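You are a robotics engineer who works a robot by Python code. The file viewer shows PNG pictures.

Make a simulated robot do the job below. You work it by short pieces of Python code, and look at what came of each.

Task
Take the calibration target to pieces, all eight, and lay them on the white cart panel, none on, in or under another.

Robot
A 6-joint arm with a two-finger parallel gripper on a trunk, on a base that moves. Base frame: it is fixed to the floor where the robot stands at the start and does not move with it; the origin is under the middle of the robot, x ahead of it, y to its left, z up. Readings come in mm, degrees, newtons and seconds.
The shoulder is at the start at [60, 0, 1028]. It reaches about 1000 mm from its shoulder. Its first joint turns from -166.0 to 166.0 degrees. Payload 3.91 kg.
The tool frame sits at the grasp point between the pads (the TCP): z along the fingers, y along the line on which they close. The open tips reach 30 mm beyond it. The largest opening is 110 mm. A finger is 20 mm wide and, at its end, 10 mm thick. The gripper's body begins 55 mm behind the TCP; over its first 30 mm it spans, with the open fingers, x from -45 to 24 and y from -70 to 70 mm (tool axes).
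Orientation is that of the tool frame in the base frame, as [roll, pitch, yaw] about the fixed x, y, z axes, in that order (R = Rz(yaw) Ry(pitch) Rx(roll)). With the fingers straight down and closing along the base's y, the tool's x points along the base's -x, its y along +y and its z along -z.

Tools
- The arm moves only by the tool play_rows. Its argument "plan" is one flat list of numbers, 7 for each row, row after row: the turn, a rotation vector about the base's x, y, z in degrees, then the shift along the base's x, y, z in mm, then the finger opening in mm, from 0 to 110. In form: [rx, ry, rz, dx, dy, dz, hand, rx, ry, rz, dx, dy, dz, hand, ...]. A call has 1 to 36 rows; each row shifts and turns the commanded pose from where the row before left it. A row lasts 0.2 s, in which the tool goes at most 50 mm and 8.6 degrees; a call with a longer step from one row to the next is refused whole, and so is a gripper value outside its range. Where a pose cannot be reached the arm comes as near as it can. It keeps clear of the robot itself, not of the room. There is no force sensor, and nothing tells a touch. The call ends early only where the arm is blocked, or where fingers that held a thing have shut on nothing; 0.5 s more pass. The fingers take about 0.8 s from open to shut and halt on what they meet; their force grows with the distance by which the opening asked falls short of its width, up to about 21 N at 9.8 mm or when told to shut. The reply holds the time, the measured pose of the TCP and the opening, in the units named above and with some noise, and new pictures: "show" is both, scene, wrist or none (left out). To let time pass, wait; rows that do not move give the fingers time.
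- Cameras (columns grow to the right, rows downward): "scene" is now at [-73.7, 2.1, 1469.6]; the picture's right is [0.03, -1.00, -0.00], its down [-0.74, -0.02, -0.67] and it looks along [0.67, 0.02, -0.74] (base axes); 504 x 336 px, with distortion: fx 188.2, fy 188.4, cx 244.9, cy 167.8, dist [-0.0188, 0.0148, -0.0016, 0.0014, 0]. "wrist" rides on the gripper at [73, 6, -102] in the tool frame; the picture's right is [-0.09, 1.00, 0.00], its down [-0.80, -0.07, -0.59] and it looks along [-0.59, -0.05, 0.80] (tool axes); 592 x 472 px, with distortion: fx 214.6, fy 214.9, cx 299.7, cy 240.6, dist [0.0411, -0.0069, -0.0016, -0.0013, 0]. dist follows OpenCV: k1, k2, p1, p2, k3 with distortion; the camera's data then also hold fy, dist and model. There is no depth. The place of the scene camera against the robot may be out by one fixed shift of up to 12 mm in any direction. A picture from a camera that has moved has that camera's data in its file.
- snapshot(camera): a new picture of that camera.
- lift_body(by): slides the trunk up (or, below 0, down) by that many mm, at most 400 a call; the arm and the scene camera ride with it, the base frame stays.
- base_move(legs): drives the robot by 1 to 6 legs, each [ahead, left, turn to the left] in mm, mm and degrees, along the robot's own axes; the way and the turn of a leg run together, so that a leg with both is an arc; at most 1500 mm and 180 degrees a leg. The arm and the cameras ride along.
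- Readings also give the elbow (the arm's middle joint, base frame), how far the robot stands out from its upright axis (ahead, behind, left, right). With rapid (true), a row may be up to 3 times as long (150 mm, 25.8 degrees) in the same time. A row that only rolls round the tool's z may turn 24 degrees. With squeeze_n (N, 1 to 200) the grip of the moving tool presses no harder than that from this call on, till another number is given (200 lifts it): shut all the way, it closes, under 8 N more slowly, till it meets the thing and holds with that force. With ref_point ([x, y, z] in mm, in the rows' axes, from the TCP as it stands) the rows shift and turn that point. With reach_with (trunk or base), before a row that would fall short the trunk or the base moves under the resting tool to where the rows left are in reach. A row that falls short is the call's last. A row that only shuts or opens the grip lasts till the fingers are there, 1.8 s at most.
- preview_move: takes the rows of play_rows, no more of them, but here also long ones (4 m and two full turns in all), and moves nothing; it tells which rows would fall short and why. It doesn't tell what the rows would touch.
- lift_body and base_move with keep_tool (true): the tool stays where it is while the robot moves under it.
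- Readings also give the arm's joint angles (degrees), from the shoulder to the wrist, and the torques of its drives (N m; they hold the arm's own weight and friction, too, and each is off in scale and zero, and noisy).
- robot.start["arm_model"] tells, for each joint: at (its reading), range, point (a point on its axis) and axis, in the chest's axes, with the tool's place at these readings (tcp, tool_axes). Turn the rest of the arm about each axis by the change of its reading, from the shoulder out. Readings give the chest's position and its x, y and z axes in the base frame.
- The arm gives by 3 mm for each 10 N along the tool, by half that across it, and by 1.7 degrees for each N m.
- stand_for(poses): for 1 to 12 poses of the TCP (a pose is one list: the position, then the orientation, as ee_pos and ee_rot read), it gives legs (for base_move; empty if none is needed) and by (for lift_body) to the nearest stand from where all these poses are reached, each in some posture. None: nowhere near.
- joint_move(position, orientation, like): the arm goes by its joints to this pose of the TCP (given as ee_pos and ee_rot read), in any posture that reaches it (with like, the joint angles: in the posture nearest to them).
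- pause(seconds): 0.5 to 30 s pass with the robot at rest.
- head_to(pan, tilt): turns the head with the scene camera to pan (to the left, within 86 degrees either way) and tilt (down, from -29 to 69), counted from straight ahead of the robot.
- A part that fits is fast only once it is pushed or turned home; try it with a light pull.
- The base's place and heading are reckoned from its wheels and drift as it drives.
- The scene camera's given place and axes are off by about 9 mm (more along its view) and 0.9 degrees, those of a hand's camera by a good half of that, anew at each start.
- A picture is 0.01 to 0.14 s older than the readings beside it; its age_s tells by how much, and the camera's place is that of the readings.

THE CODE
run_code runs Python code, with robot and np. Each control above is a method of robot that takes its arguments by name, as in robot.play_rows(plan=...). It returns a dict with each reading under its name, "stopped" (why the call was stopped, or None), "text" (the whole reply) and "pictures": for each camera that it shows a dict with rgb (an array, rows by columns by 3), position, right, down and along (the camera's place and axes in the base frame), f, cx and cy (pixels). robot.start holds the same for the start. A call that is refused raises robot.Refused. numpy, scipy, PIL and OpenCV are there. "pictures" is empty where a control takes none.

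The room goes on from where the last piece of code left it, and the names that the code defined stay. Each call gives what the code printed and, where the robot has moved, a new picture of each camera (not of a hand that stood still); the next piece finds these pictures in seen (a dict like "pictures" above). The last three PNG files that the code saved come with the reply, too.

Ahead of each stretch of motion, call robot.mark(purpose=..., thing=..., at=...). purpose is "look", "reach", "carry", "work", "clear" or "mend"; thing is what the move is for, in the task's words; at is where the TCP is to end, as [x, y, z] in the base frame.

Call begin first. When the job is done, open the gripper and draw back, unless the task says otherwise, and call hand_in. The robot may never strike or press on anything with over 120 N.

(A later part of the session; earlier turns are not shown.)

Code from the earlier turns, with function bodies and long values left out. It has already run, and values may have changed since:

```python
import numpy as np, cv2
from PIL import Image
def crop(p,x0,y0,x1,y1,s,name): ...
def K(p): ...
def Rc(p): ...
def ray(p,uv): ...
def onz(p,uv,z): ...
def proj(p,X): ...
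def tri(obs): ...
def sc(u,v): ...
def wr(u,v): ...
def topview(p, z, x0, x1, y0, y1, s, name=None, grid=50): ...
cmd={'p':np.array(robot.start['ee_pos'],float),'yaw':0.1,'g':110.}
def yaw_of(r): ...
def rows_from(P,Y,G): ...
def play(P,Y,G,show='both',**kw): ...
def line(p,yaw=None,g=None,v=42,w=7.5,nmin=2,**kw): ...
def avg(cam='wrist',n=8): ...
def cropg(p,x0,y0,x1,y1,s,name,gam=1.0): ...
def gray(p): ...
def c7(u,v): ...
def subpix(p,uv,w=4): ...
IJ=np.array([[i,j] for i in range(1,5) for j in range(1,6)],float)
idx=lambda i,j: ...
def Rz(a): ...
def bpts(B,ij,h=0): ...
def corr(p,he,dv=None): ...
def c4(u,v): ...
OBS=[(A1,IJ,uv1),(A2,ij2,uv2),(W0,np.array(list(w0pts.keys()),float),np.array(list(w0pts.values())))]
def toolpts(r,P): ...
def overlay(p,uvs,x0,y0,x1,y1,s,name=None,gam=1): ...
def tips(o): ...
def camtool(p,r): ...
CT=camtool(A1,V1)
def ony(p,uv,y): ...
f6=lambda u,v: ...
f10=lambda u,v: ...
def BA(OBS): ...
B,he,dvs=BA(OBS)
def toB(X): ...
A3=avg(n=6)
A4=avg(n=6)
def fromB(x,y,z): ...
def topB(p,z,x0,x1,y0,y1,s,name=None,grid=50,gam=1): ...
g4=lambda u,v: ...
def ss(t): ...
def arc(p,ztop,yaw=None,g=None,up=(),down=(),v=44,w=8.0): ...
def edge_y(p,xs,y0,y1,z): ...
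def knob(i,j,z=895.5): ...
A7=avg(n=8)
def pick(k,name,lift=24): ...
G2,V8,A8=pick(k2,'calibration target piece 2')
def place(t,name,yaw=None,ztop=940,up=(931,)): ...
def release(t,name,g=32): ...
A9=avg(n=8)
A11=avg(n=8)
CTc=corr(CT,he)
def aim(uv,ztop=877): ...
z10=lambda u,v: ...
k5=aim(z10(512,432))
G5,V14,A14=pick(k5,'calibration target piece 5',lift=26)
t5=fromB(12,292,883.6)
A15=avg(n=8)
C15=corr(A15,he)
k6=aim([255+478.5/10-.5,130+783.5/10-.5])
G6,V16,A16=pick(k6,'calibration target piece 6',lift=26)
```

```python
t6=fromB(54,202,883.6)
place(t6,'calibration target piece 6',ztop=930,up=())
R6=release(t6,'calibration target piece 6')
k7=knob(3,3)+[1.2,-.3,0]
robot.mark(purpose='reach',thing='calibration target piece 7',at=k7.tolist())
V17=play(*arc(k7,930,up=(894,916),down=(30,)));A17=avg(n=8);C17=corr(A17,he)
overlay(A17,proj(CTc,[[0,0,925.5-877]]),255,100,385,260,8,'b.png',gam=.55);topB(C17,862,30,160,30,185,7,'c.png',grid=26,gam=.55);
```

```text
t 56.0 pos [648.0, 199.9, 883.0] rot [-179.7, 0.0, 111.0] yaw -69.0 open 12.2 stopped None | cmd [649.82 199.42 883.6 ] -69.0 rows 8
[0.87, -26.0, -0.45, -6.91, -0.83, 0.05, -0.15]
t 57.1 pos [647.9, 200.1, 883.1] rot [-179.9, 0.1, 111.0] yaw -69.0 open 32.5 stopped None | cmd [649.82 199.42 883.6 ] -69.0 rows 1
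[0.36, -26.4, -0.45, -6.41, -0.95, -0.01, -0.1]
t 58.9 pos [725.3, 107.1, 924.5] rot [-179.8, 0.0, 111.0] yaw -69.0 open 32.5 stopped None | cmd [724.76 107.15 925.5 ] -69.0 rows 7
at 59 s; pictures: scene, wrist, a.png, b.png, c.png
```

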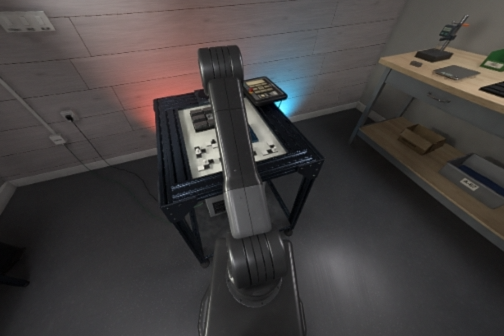

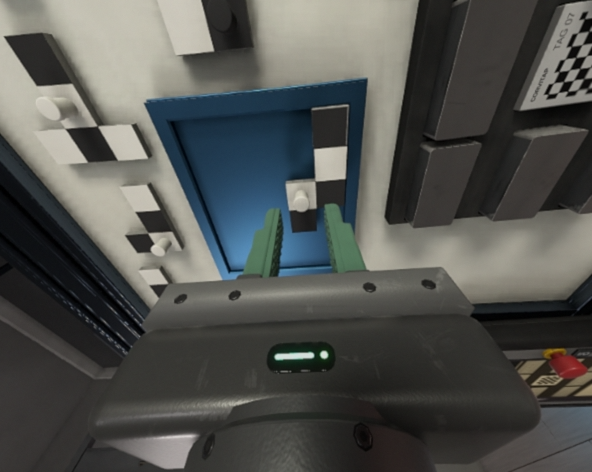

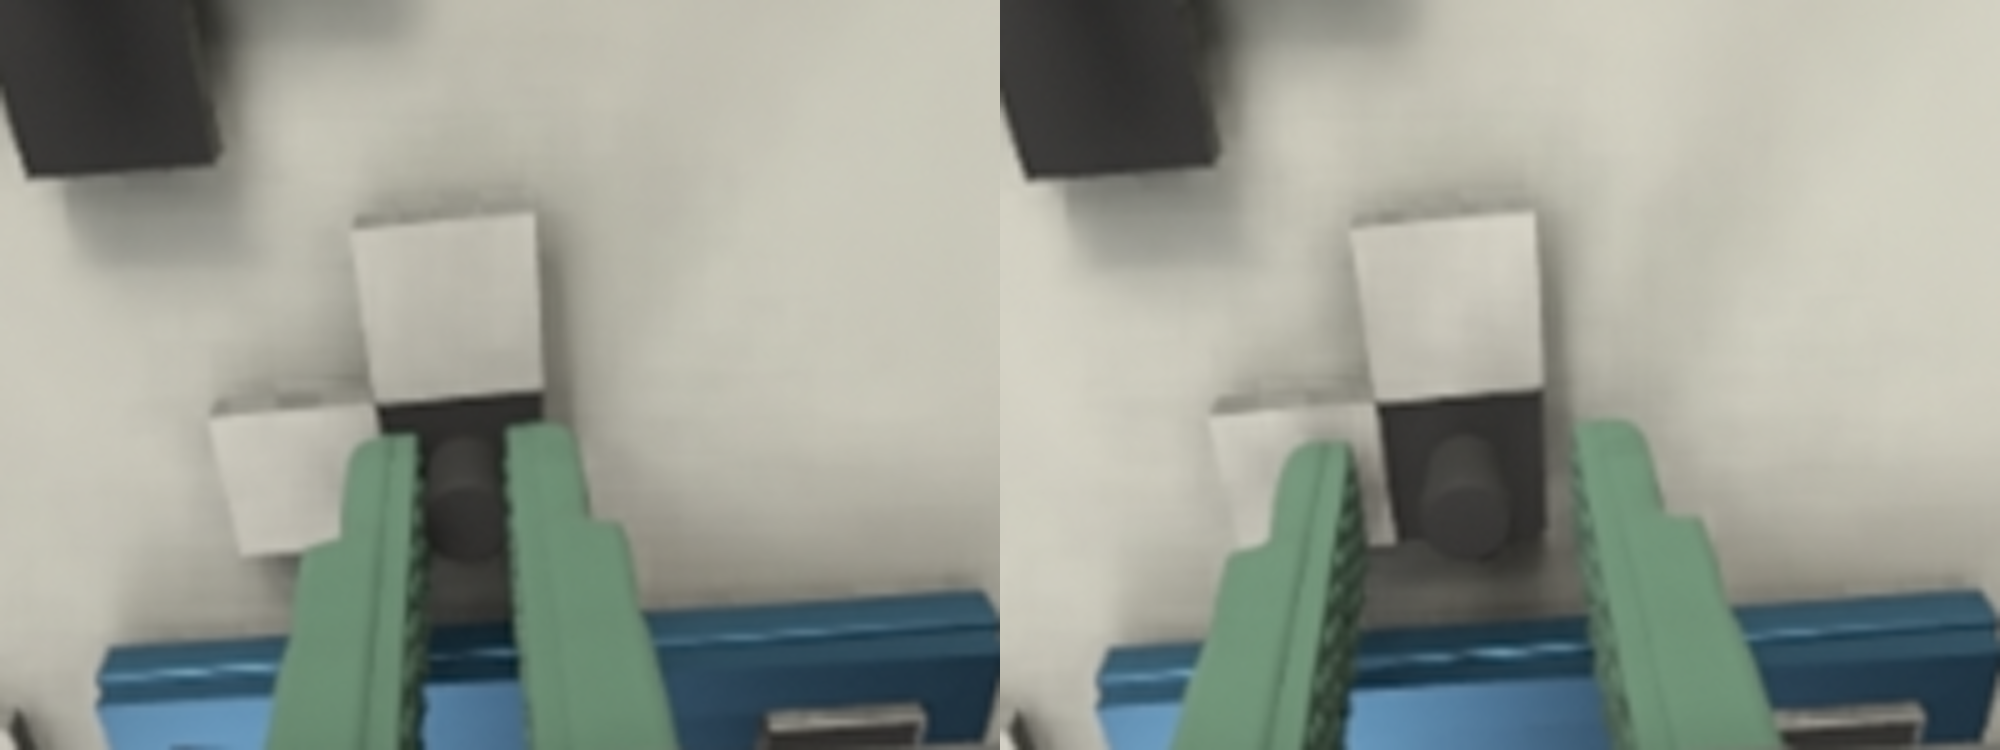

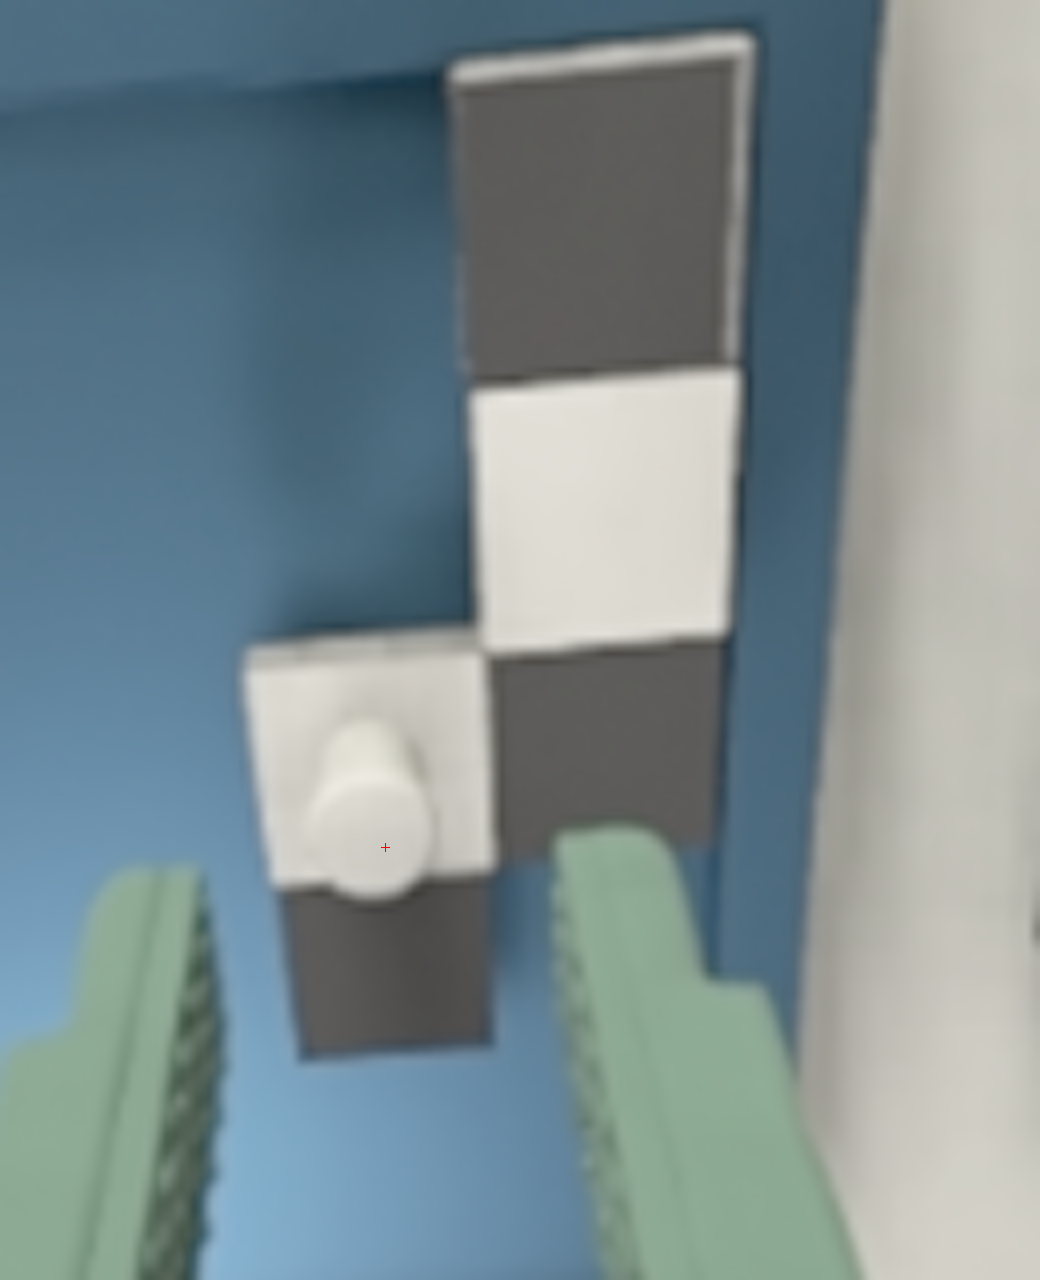

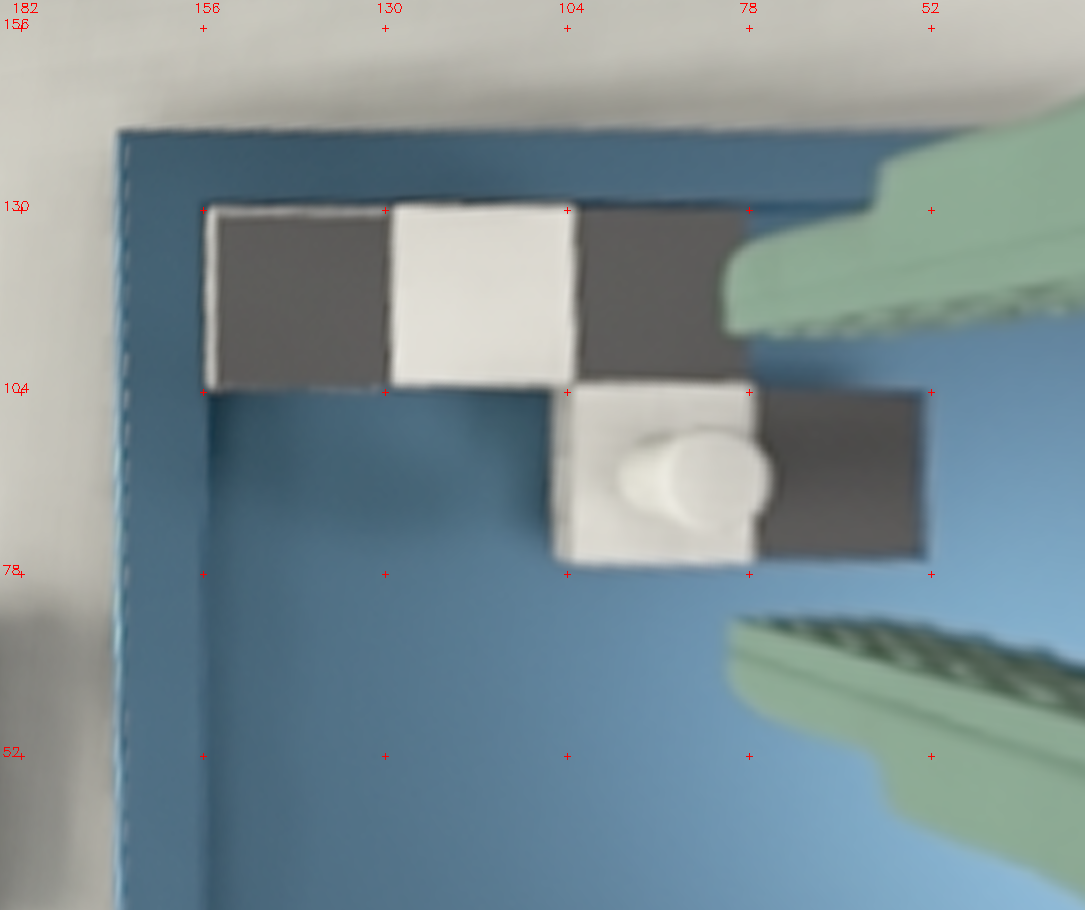

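```python
k7=aim([255+372.5/8-.5,100+838.5/8-.5])
G7,V18,A18=pick(k7,'calibration target piece 7',lift=26)
cropg(A18,230,65,400,260,6,'a.png',.6);cropg(G7,230,65,400,260,6,'b.png',.6)
```

```text
tool offset [ 1.2  -1.27]
t 60.0 pos [722.5, 107.8, 894.0] rot [-179.9, 0.1, 111.0] yaw -69.0 open 32.5 stopped None | cmd [723.15 107.82 895.5 ] -69.0 rows 4
t 60.8 pos [722.4, 108.3, 894.1] rot [-179.8, 0.1, 111.0] yaw -69.0 open 12.3 stopped None | cmd [723.15 107.82 895.5 ] -69.0 rows 1
t 62.0 pos [721.1, 109.4, 921.4] rot [-179.8, 0.1, 111.0] yaw -69.0 open 12.3 stopped None | cmd [723.15 107.82 921.5 ] -69.0 rows 4
at 62 s; pictures: scene, wrist, a.png, b.png
```

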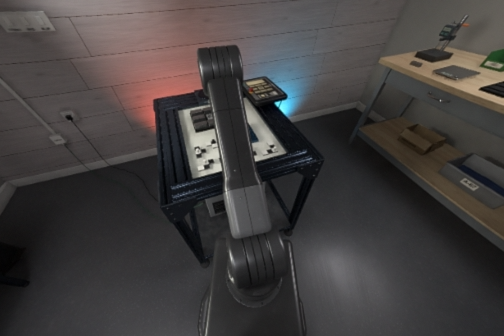

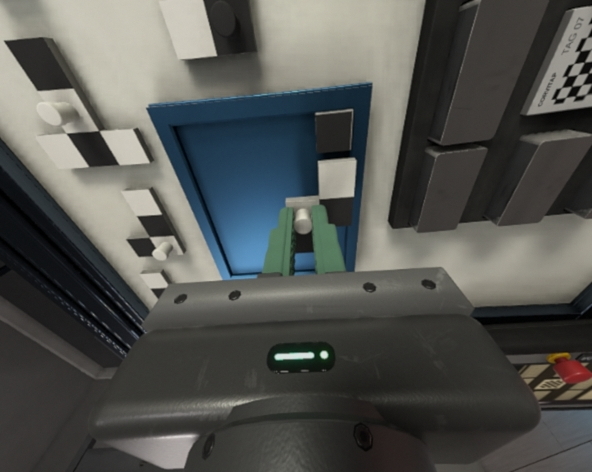

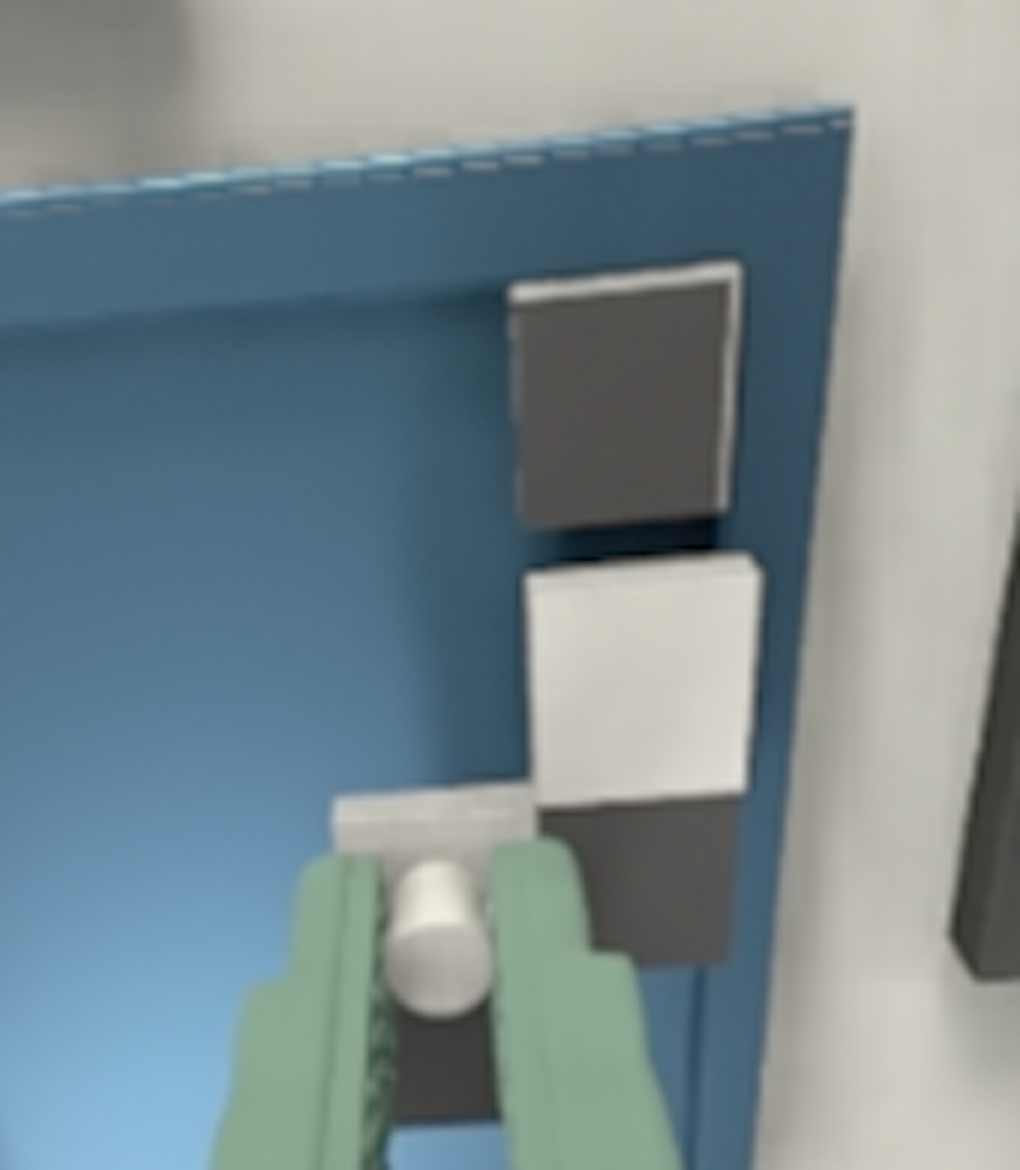

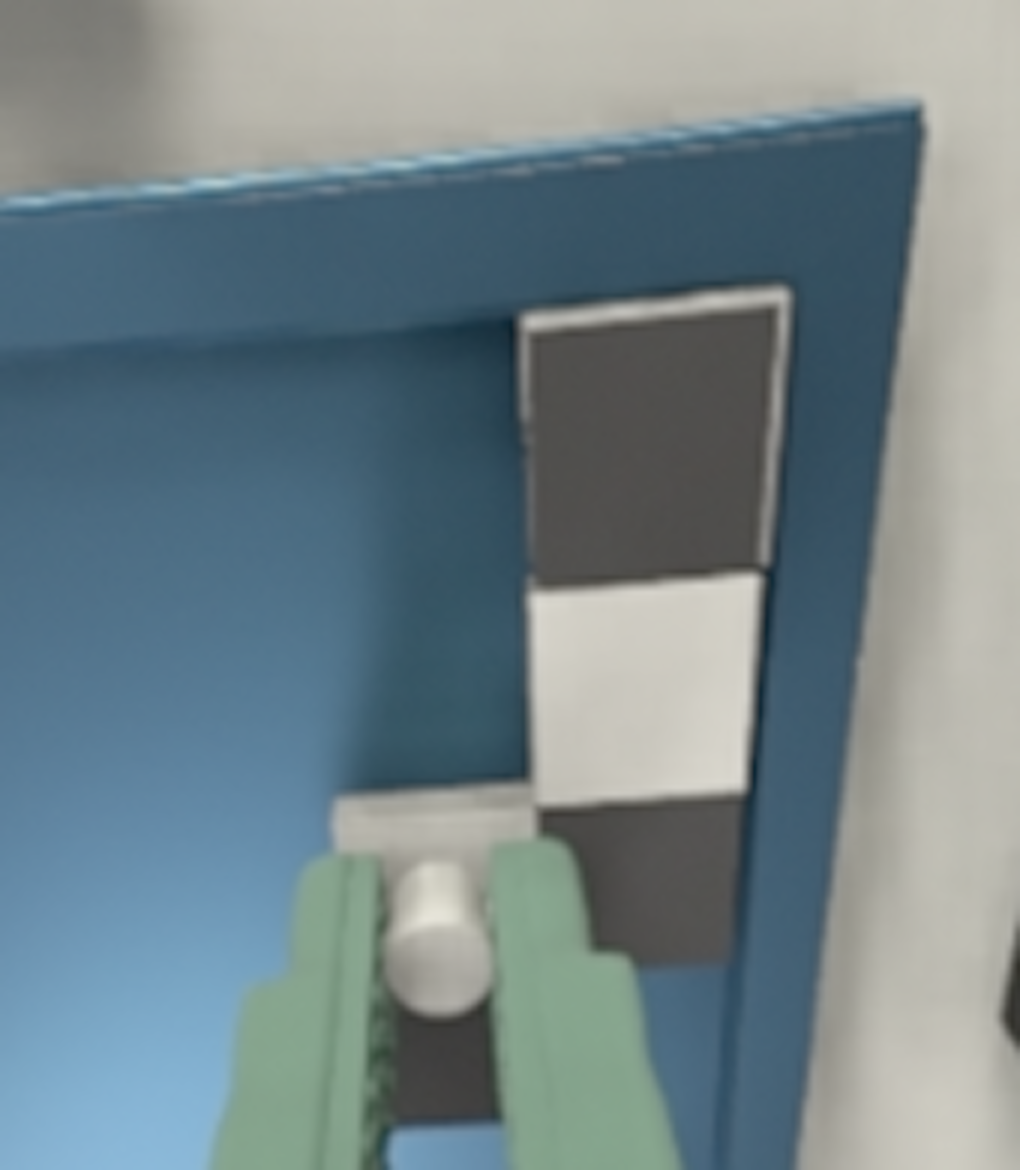

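```python
cropg(R6[1],345,225,445,280,14,'a.png',.6)
A18=avg(n=16);cropg(A18,300,75,385,165,12,'b.png',.5)
cropg(A8,425,150,505,220,14,'c.png',.5)
```

```text
at 62 s; pictures: a.png, b.png, c.png
```

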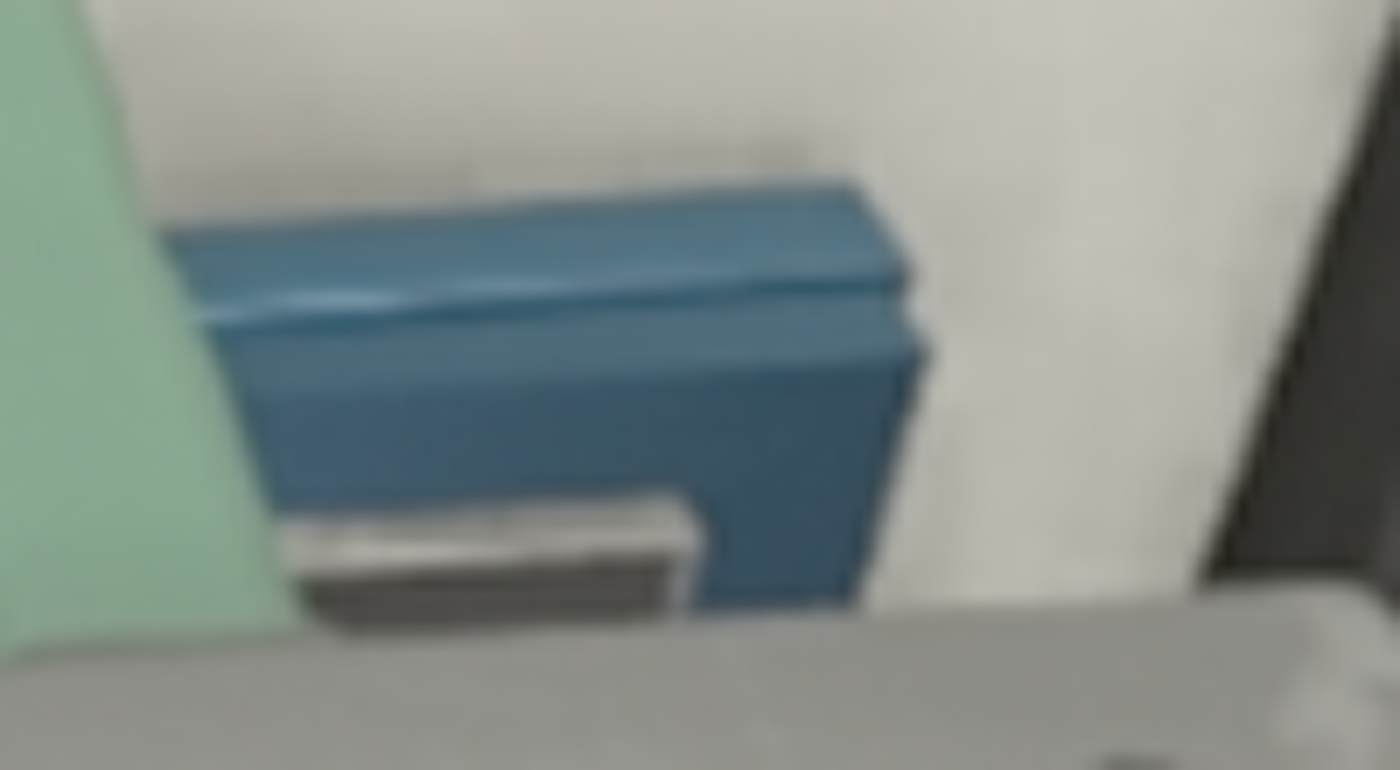

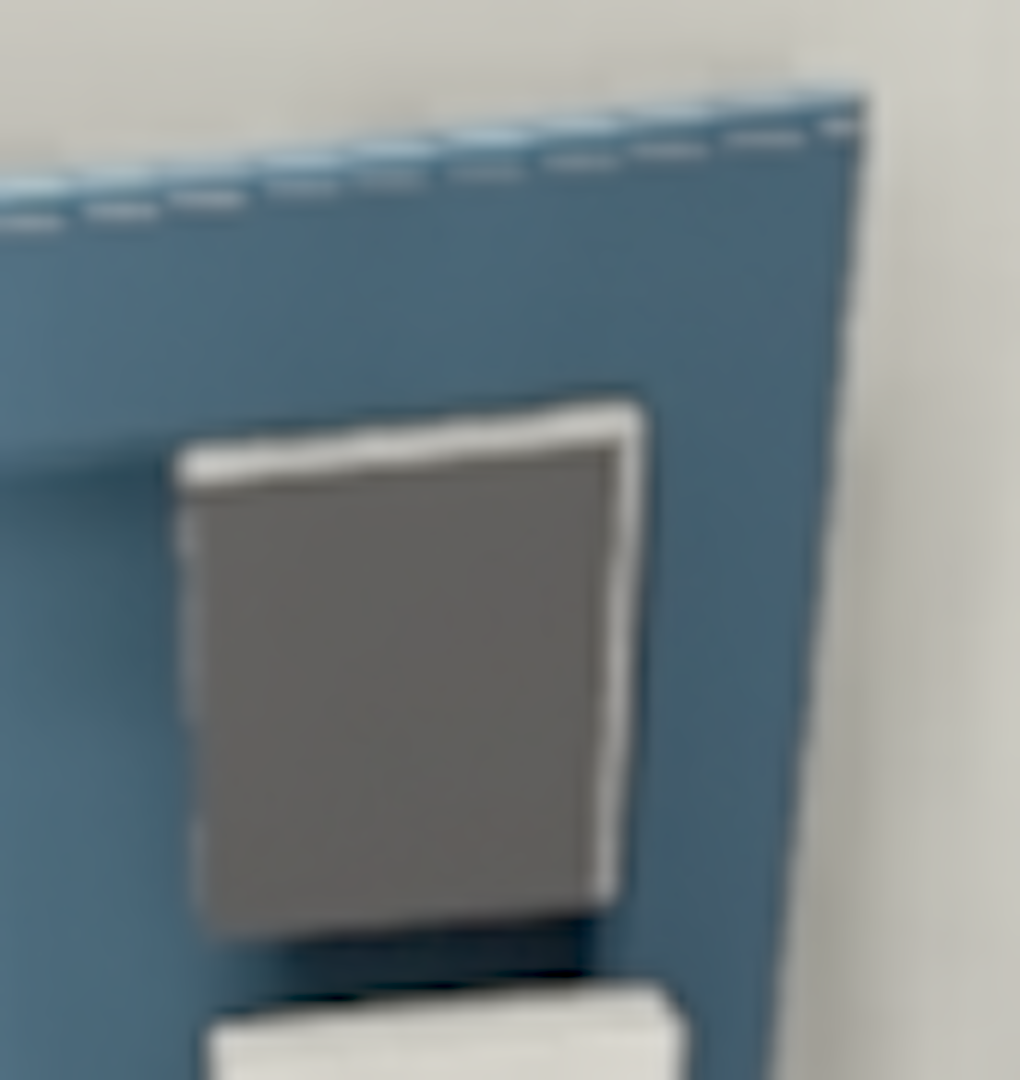

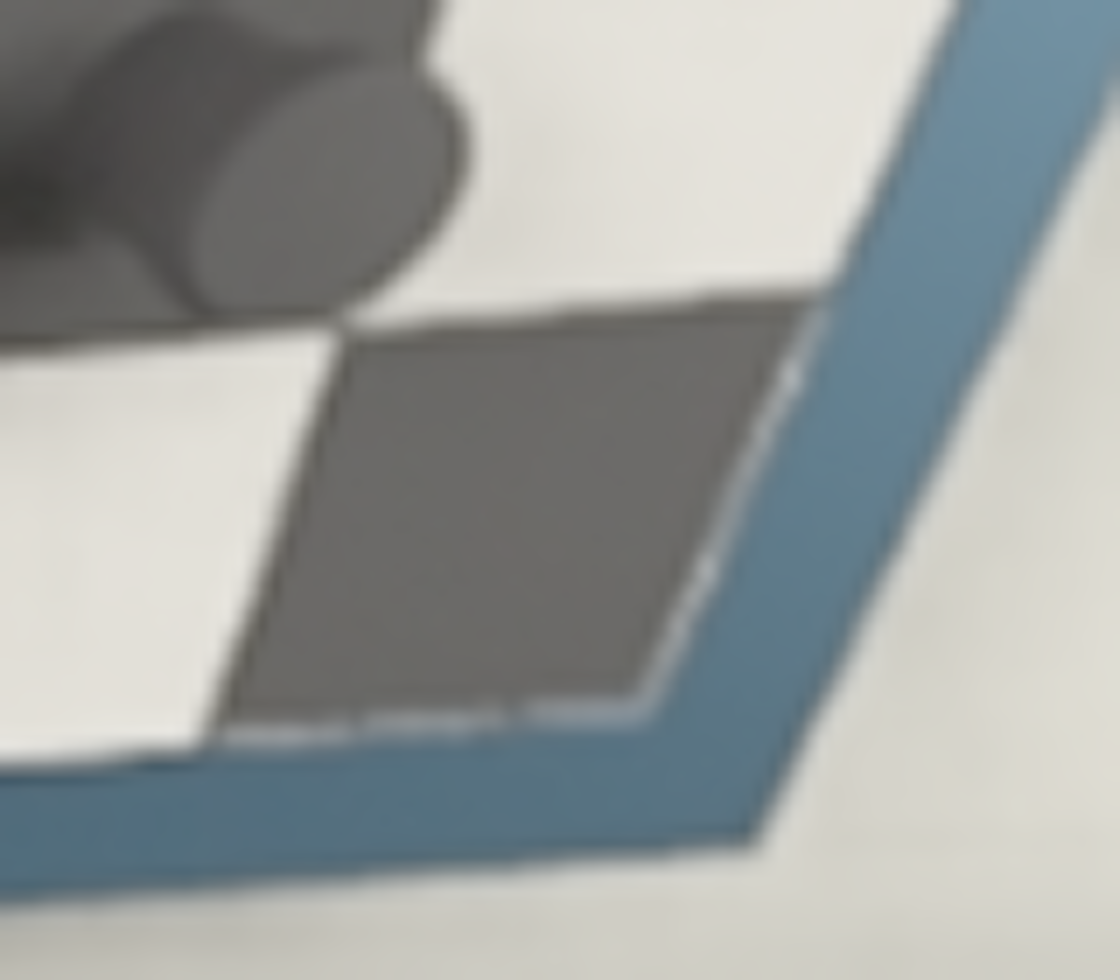

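```python
t7=fromB(103,258,883.6)
place(t7,'calibration target piece 7',ztop=932,up=())
R7=release(t7,'calibration target piece 7',g=36)
SB=avg('scene',10);cropg(SB,170,85,300,190,9,'b.png',.7)
```

```text
t 64.4 pos [675.9, 270.3, 881.4] rot [-179.8, 0.1, 111.0] yaw -69.0 open 12.3 stopped None | cmd [675.65 269.2  883.6 ] -69.0 rows 10
[0.62, -28.3, -0.08, -7.2, -0.98, -0.09, -0.18]
t 65.1 pos [675.9, 270.1, 881.4] rot [-179.7, 0.1, 111.0] yaw -69.0 open 35.4 stopped None | cmd [675.65 269.2  883.6 ] -69.0 rows 1
[0.45, -27.76, -0.38, -7.22, -0.97, 0.03, -0.09]
at 65 s; pictures: scene, wrist, a.png, b.png
```

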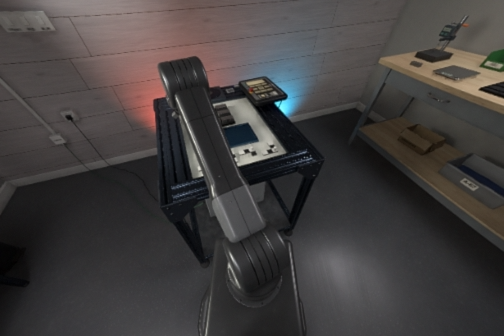

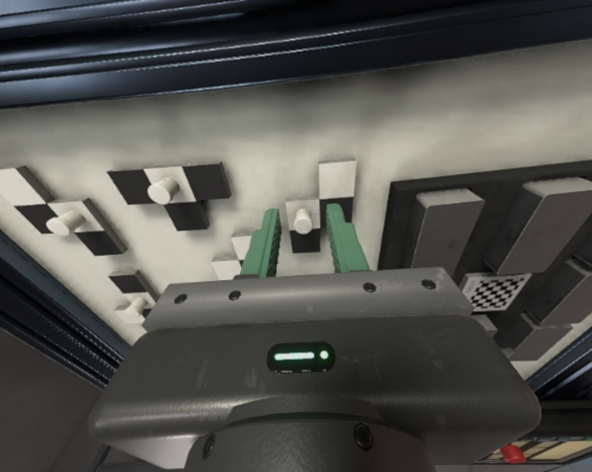

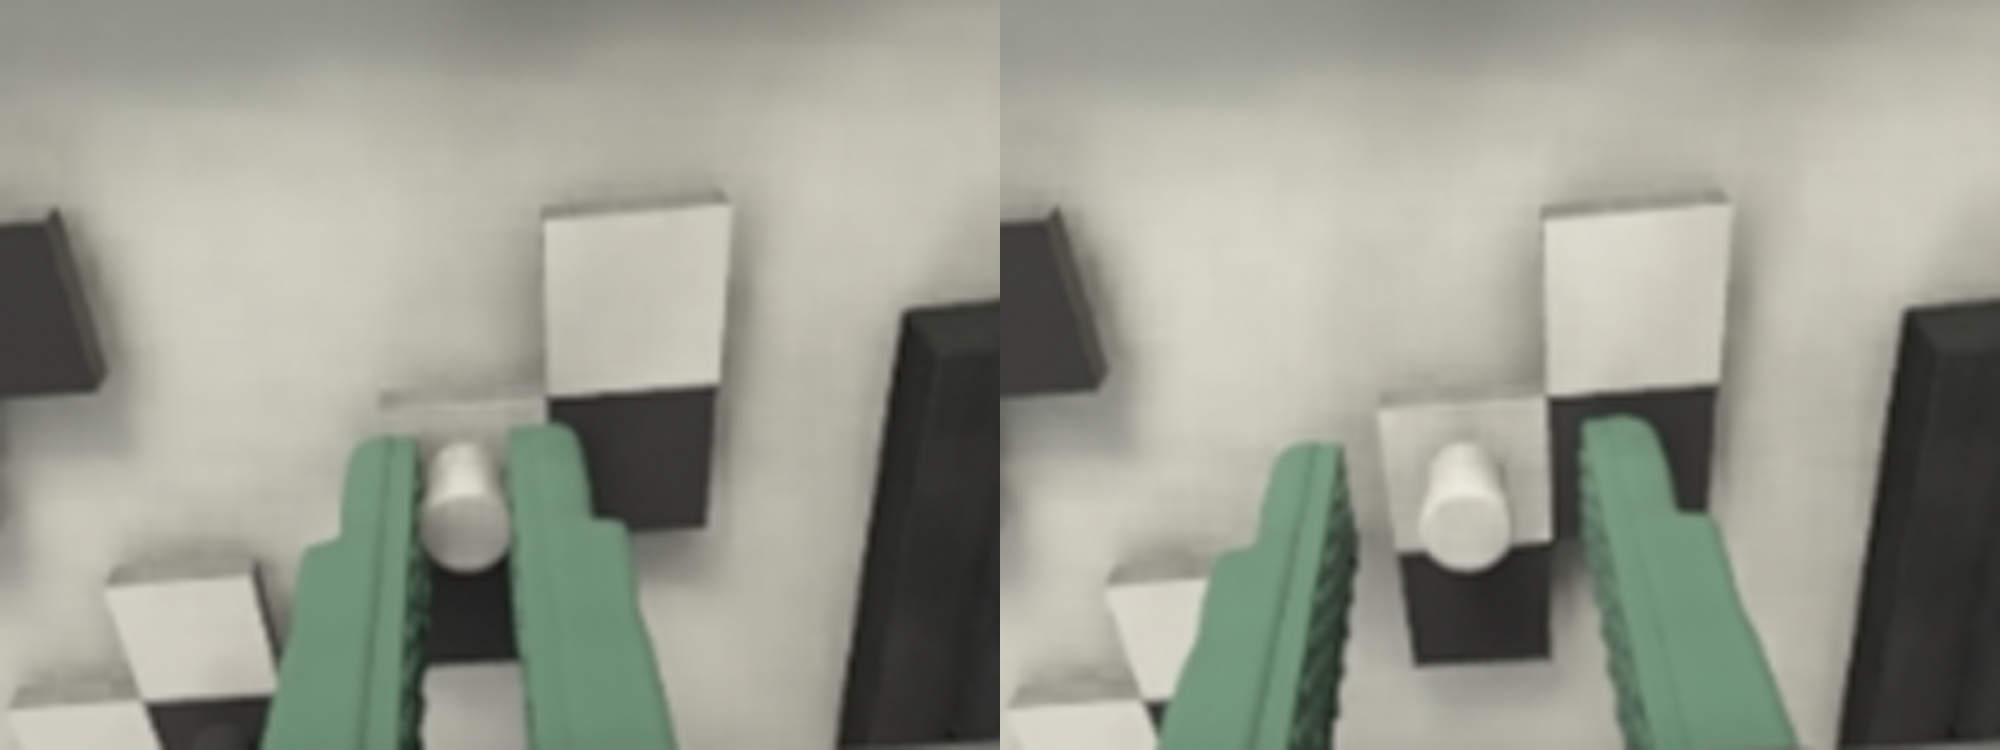

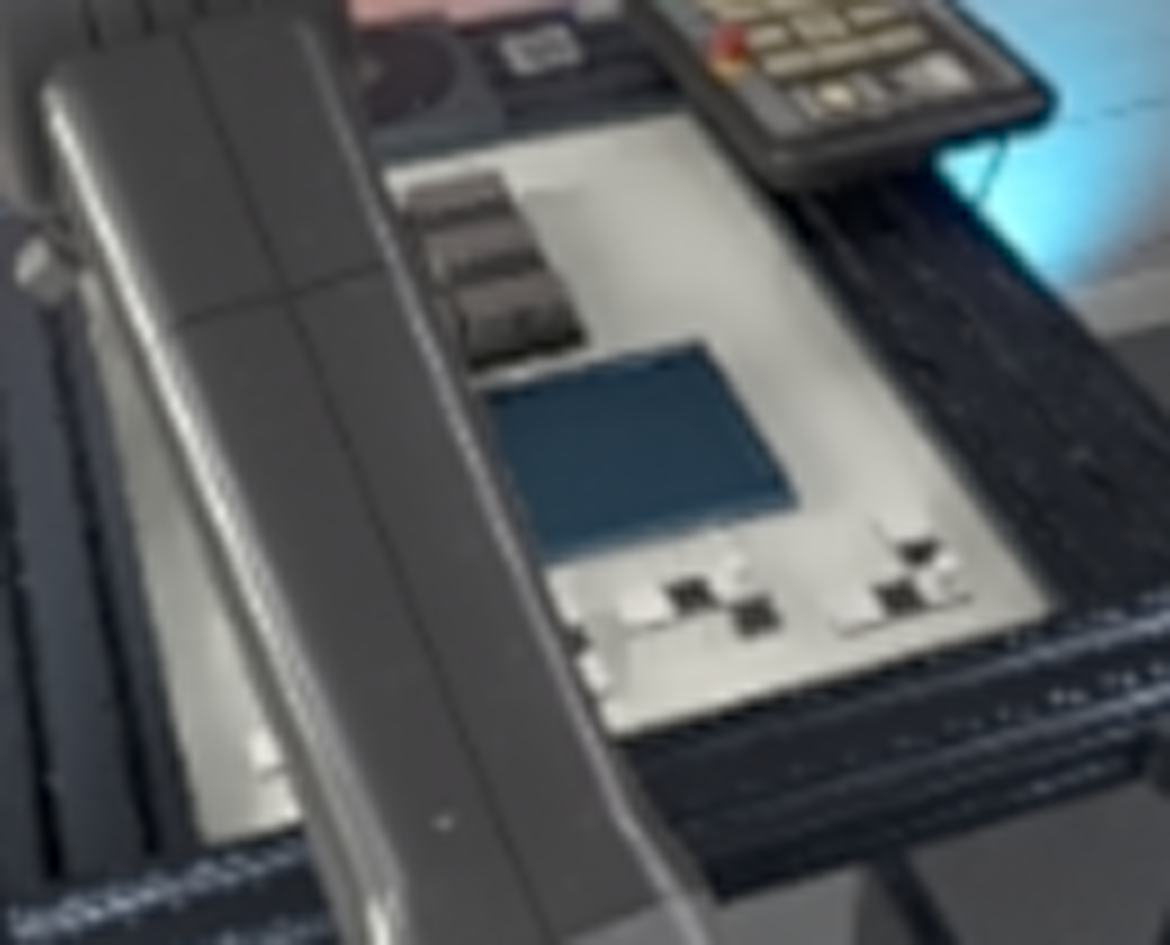

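```python
def autoobs(A,ij):
    ij=np.array(ij,float);g=proj(corr(A,he),bpts(B,ij));uv=subpix(A,g,4);uv=subpix(A,uv,3);d=uv-g;ok=np.linalg.norm(d-np.median(d,0),axis=1)<1.6
    print(ok.sum(),len(ok),np.median(d,0));return (A,ij[ok],uv[ok])
O2=OBS+[autoobs(A3,[[1,3],[1,4],[1,5],[2,1],[2,3]]),autoobs(A4,[[1,4],[1,5],[2,3],[2,4],[2,5],[3,4],[3,5]]),
 autoobs(A7,[q for q in IJ.tolist() if q not in ([1,1],[1,2],[2,1])]),autoobs(G2,[[i,j] for i in (2,3) for j in (2,3,4,5)]+[[1,4],[1,5]]),
 autoobs(A8,[[i,j] for i in (2,3) for j in (2,3,4,5)]+[[1,4],[1,5]]),autoobs(A9,[[1,4],[1,5],[2,2],[2,3],[2,4],[2,5],[3,5]]),autoobs(A11,[[1,4],[1,5],[2,5],[1,3]]),
 autoobs(A15,[[4,5],[3,5],[4,4],[3,4]])]
B2,he2,dv2=BA(O2)
CT2=corr(CT,he2)
Cs={n:corr(o[0],he2,d) for n,o,d in zip(['1','2','0','3','4','7','G2','8','9','11','15'],O2,dv2)}
toB2=lambda X:(np.array(X)-B2[:3])@Rz(B2[3])
for n,c in [('2',930.6),('3',895.5),('4',915.5),('7',925.5),('G2',895.5),('8',919.5),('9',925.5),('11',925.5),('15',925.5)]:
    Rt=Rc(Cs[n])@Rc(CT2).T;tcp=Cs[n]['position']-Rt@CT2['position'];print(n,'cmd z at which tips are level with tile top',round(c-(tcp[2]-30-B2[2]),2))
q=lambda x0,y0,s,u,v:[x0+(u+.5)/s-.5,y0+(v+.5)/s-.5]
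for nm,ob in [('frame FL top',[(Cs['8'],q(425,150,14,757,848)),(Cs['15'],q(255,130,10,1092,14))]),('square outer corner',[(Cs['8'],q(425,150,14,655,722)),(Cs['15'],q(255,130,10,940,205))])]:
    X,e=tri(ob);print(nm,X,toB2(X),e)
```

```text
5 5 [1.36 0.59]
6 7 [ 0.51 -0.97]
17 17 [1.06 0.88]
9 10 [0.08 1.72]
10 10 [-0.76  2.49]
7 7 [1.7  0.11]
4 4 [2.29 0.47]
4 4 [0.31 0.05]
B [671.07  -8.24 862.06  20.83  25.94] [0.44 0.38 0.76 0.14 0.08] 
he [ -1.97  -1.32 -17.77  -0.05   0.06   0.01] [0.41 0.45 0.78 0.12 0.11 0.12] cost 41.54421803665389 284
2 cmd z at which tips are level with tile top 891.36
3 cmd z at which tips are level with tile top 893.37
4 cmd z at which tips are level with tile top 891.77
7 cmd z at which tips are level with tile top 891.95
G2 cmd z at which tips are level with tile top 892.92
8 cmd z at which tips are level with tile top 893.1
9 cmd z at which tips are level with tile top 892.14
11 cmd z at which tips are level with tile top 892.47
15 cmd z at which tips are level with tile top 892.28
frame FL top [743.33 198.89 860.12] [141.2  167.9   -1.93] [array([ 0.1, -0.2]), array([0.3, 0.1])]
square outer corner [737.11 183.94 862.7 ] [130.06 156.13   0.64] [array([ 0.1, -0.2]), array([0.2, 0.1])]
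at 65 s; pictures: none, as the robot has not moved
```

```python
B=B2;he=he2;CTc=CT2
k8=fromB(117.2,143,890)+[1.2,-.3,0]
robot.mark(purpose='reach',thing='corner square of the calibration target',at=k8.tolist())
V19=play(*arc(k8,924,up=(894,912),down=(16,),g=39));A19=avg(n=10);C19=corr(A19,he)
h=906-862.4
overlay(A19,proj(CTc,[[a,b,h] for a in (-13.3,13.3) for b in (-13.3,13.3)]),255,150,365,260,10,'b.png',gam=.55);
```

```text
t 67.0 pos [730.1, 168.0, 905.9] rot [-179.7, 0.1, 111.0] yaw -69.0 open 39.6 stopped None | cmd [730.96 166.79 906.  ] -69.0 rows 7
at 67 s; pictures: scene, wrist, b.png
```

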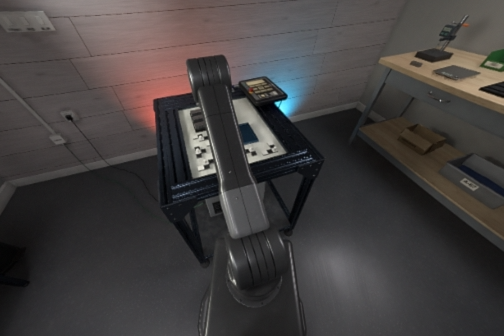

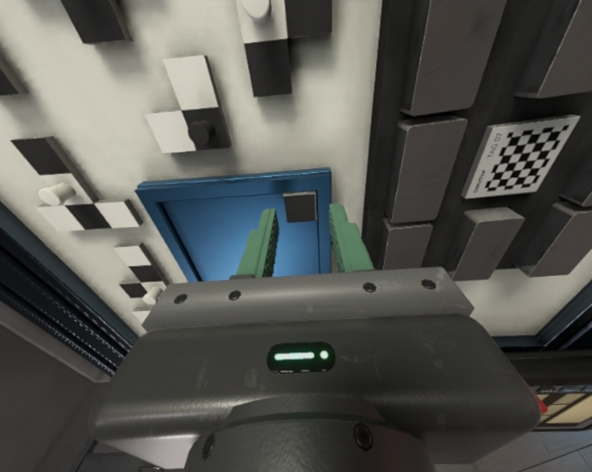

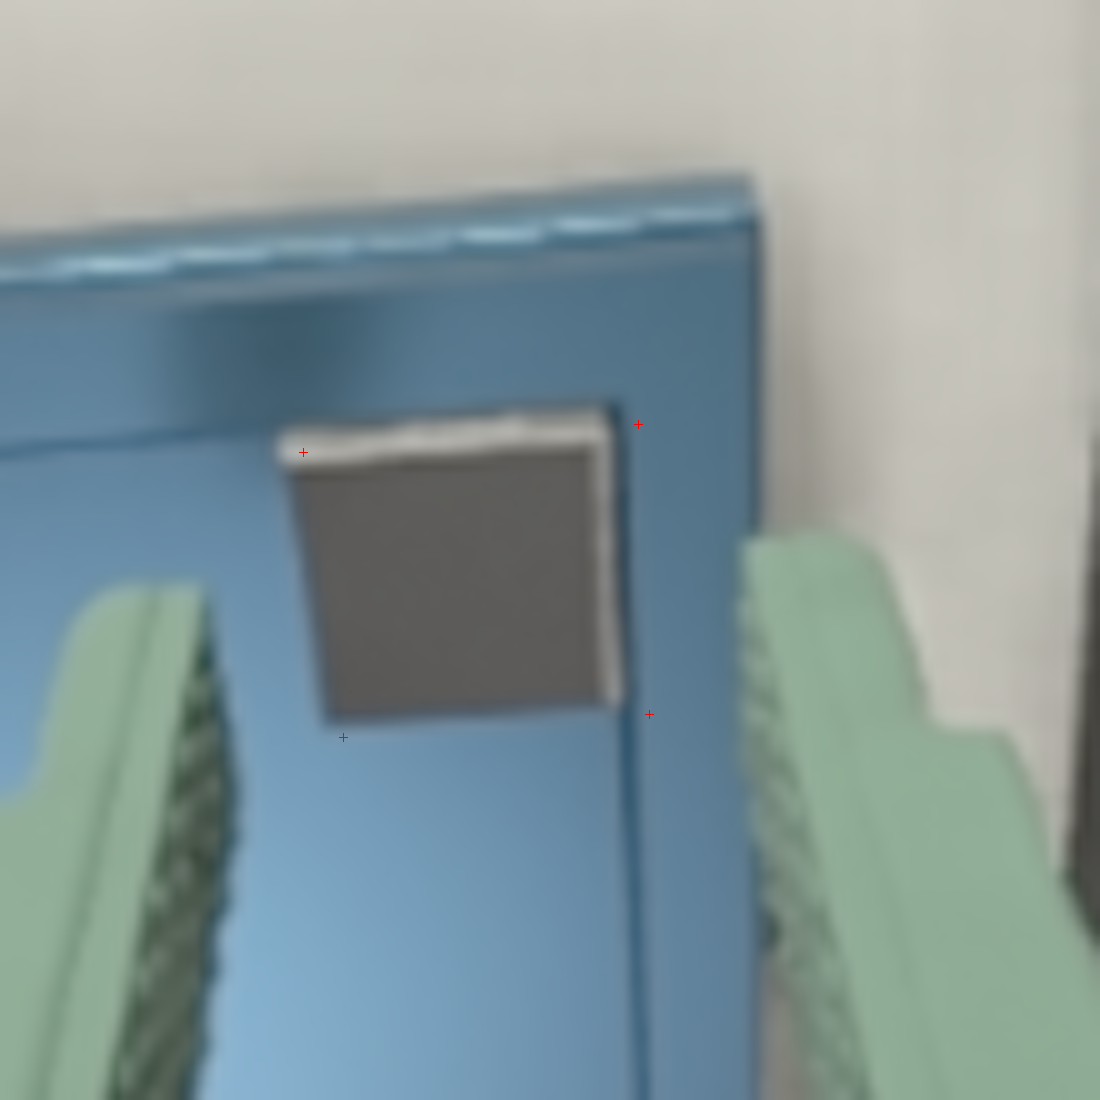

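```python
c=np.mean([[281,447],[612,421],[622,705],[324,724]],0)-np.mean([[303,452],[638,424],[649,714],[343,737]],0)
k8=aim(proj(CTc,[[0,0,h]])[0]+c/10,862.4);k8[2]=890
p0=cmd['p']
r=play([[*(p0[:2]*.2+k8[:2]*.8),898],k8+[0,0,3],k8+[0,0,.8],k8],[-69]*4,[36]*4,show='wrist');print(r['joint torques'],V19['joint torques']);A20=avg(n=8)
r=play([k8],[-69],[0],squeeze_n=8);print(r['joint torques']);A21=avg(n=10)
a=overlay(A20,[],255,160,365,270,8,gam=.6);b=overlay(A21,[],255,160,365,270,8,gam=.6);Image.fromarray(np.hstack([a,b])).save('a.png')
```

```text
tool offset [ 0.86 -1.88]
t 68.0 pos [727.8, 167.2, 892.6] rot [-180.0, -0.2, 111.0] yaw -69.0 open 35.1 stopped None | cmd [728.89 166.92 890.  ] -69.0 rows 4
[1.93, -24.24, -0.43, -6.6, -0.95, -0.43, -0.14] [0.18, -28.69, -0.17, -7.61, -1.1, -0.03, -0.09]
t 69.4 pos [727.6, 167.2, 892.5] rot [179.6, 0.0, 110.9] yaw -69.1 open 26.3 stopped None | cmd [728.89 166.92 890.  ] -69.0 rows 1
[1.2, -24.19, -0.4, -6.3, -0.85, -0.33, -0.15]
at 69 s; pictures: scene, wrist, a.png
```

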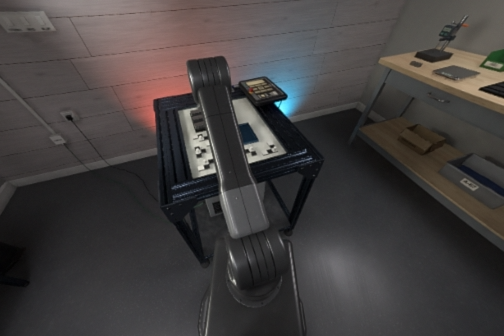

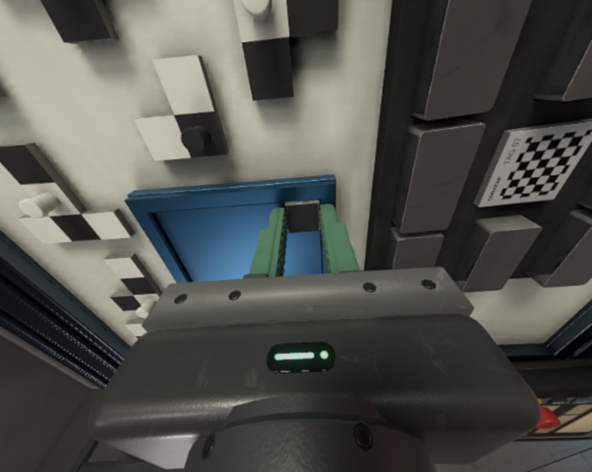

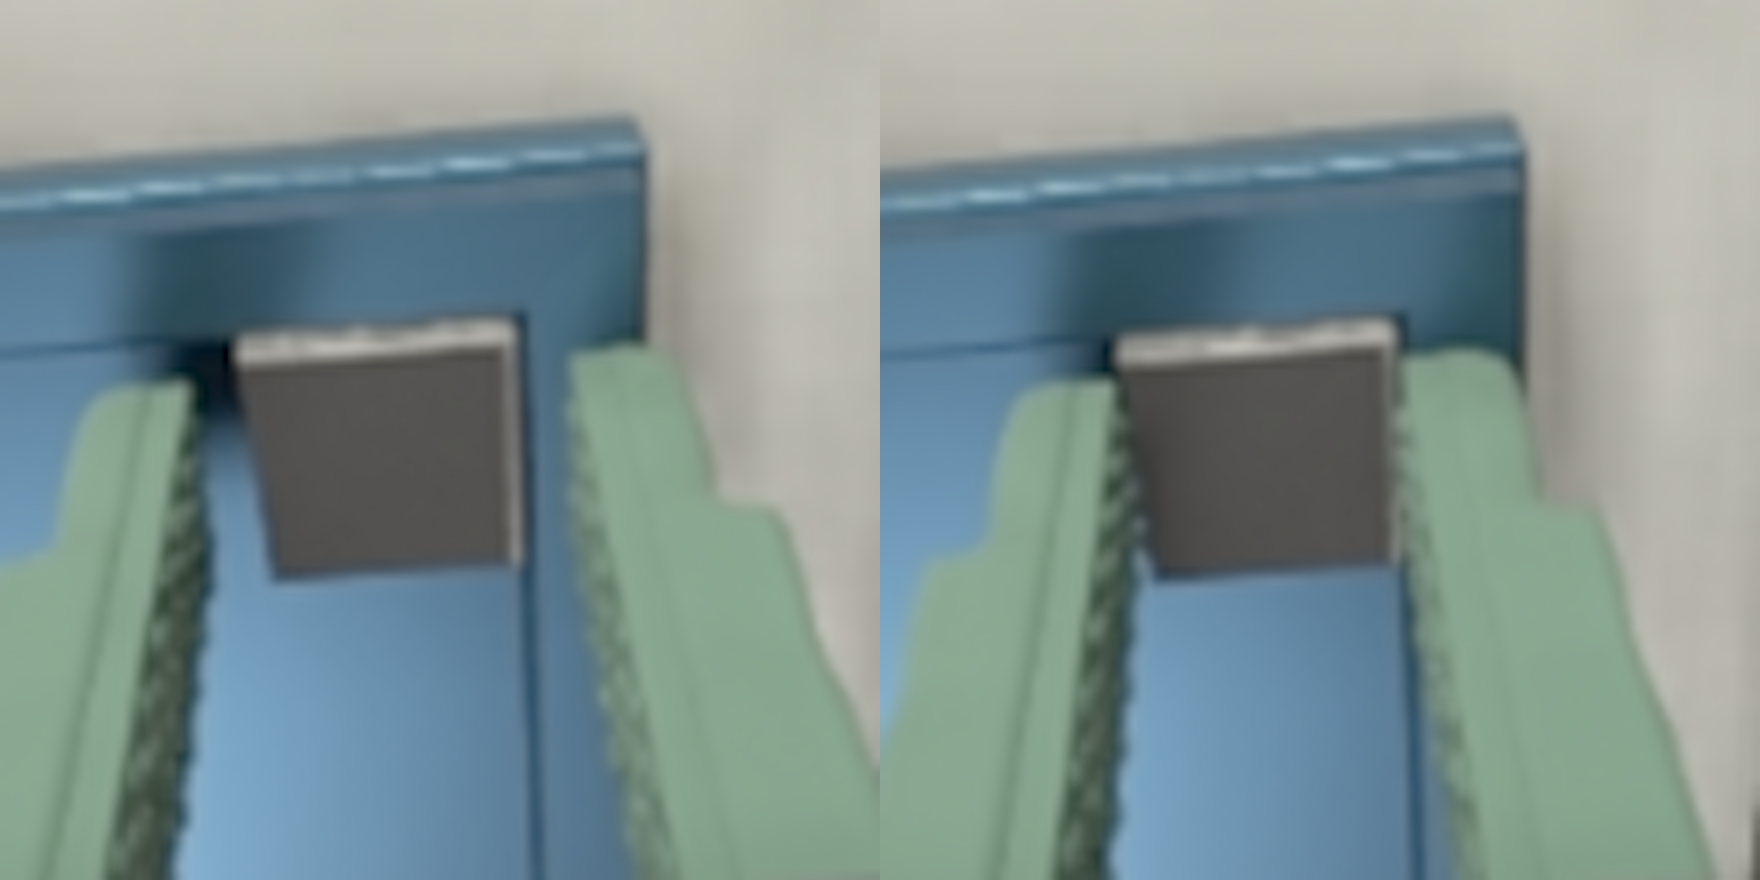

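```python
robot.mark(purpose='work',thing='corner square of the calibration target',at=(k8+[0,0,7.5]).tolist())
r=play([k8+[0,0,z] for z in (1.5,3,5,7.5)],[-69]*4,[0]*4);print(r['joint torques']);A22=avg(n=10)
a=overlay(A21,[],255,150,365,270,8,gam=.6);b=overlay(A22,[],255,150,365,270,8,gam=.6);Image.fromarray(np.hstack([a,b])).save('a.png')
a=overlay(A21,[],100,150,400,290,4,gam=.6);b=overlay(A22,[],100,150,400,290,4,gam=.6);Image.fromarray(np.vstack([a,b])).save('b.png')
```

```text
t 71.1 pos [727.0, 166.0, 897.2] rot [-179.8, 0.0, 110.9] yaw -69.1 open 14.3 stopped stopped in row 4: the held thing left the tool; the commanded pose is now the measured one | cmd [728.89 166.92 897.5 ] -69.0 rows 4
[0.63, -28.34, -0.56, -7.69, -1.05, 0.11, -0.16]
at 71 s; pictures: scene, wrist, a.png, b.png
```

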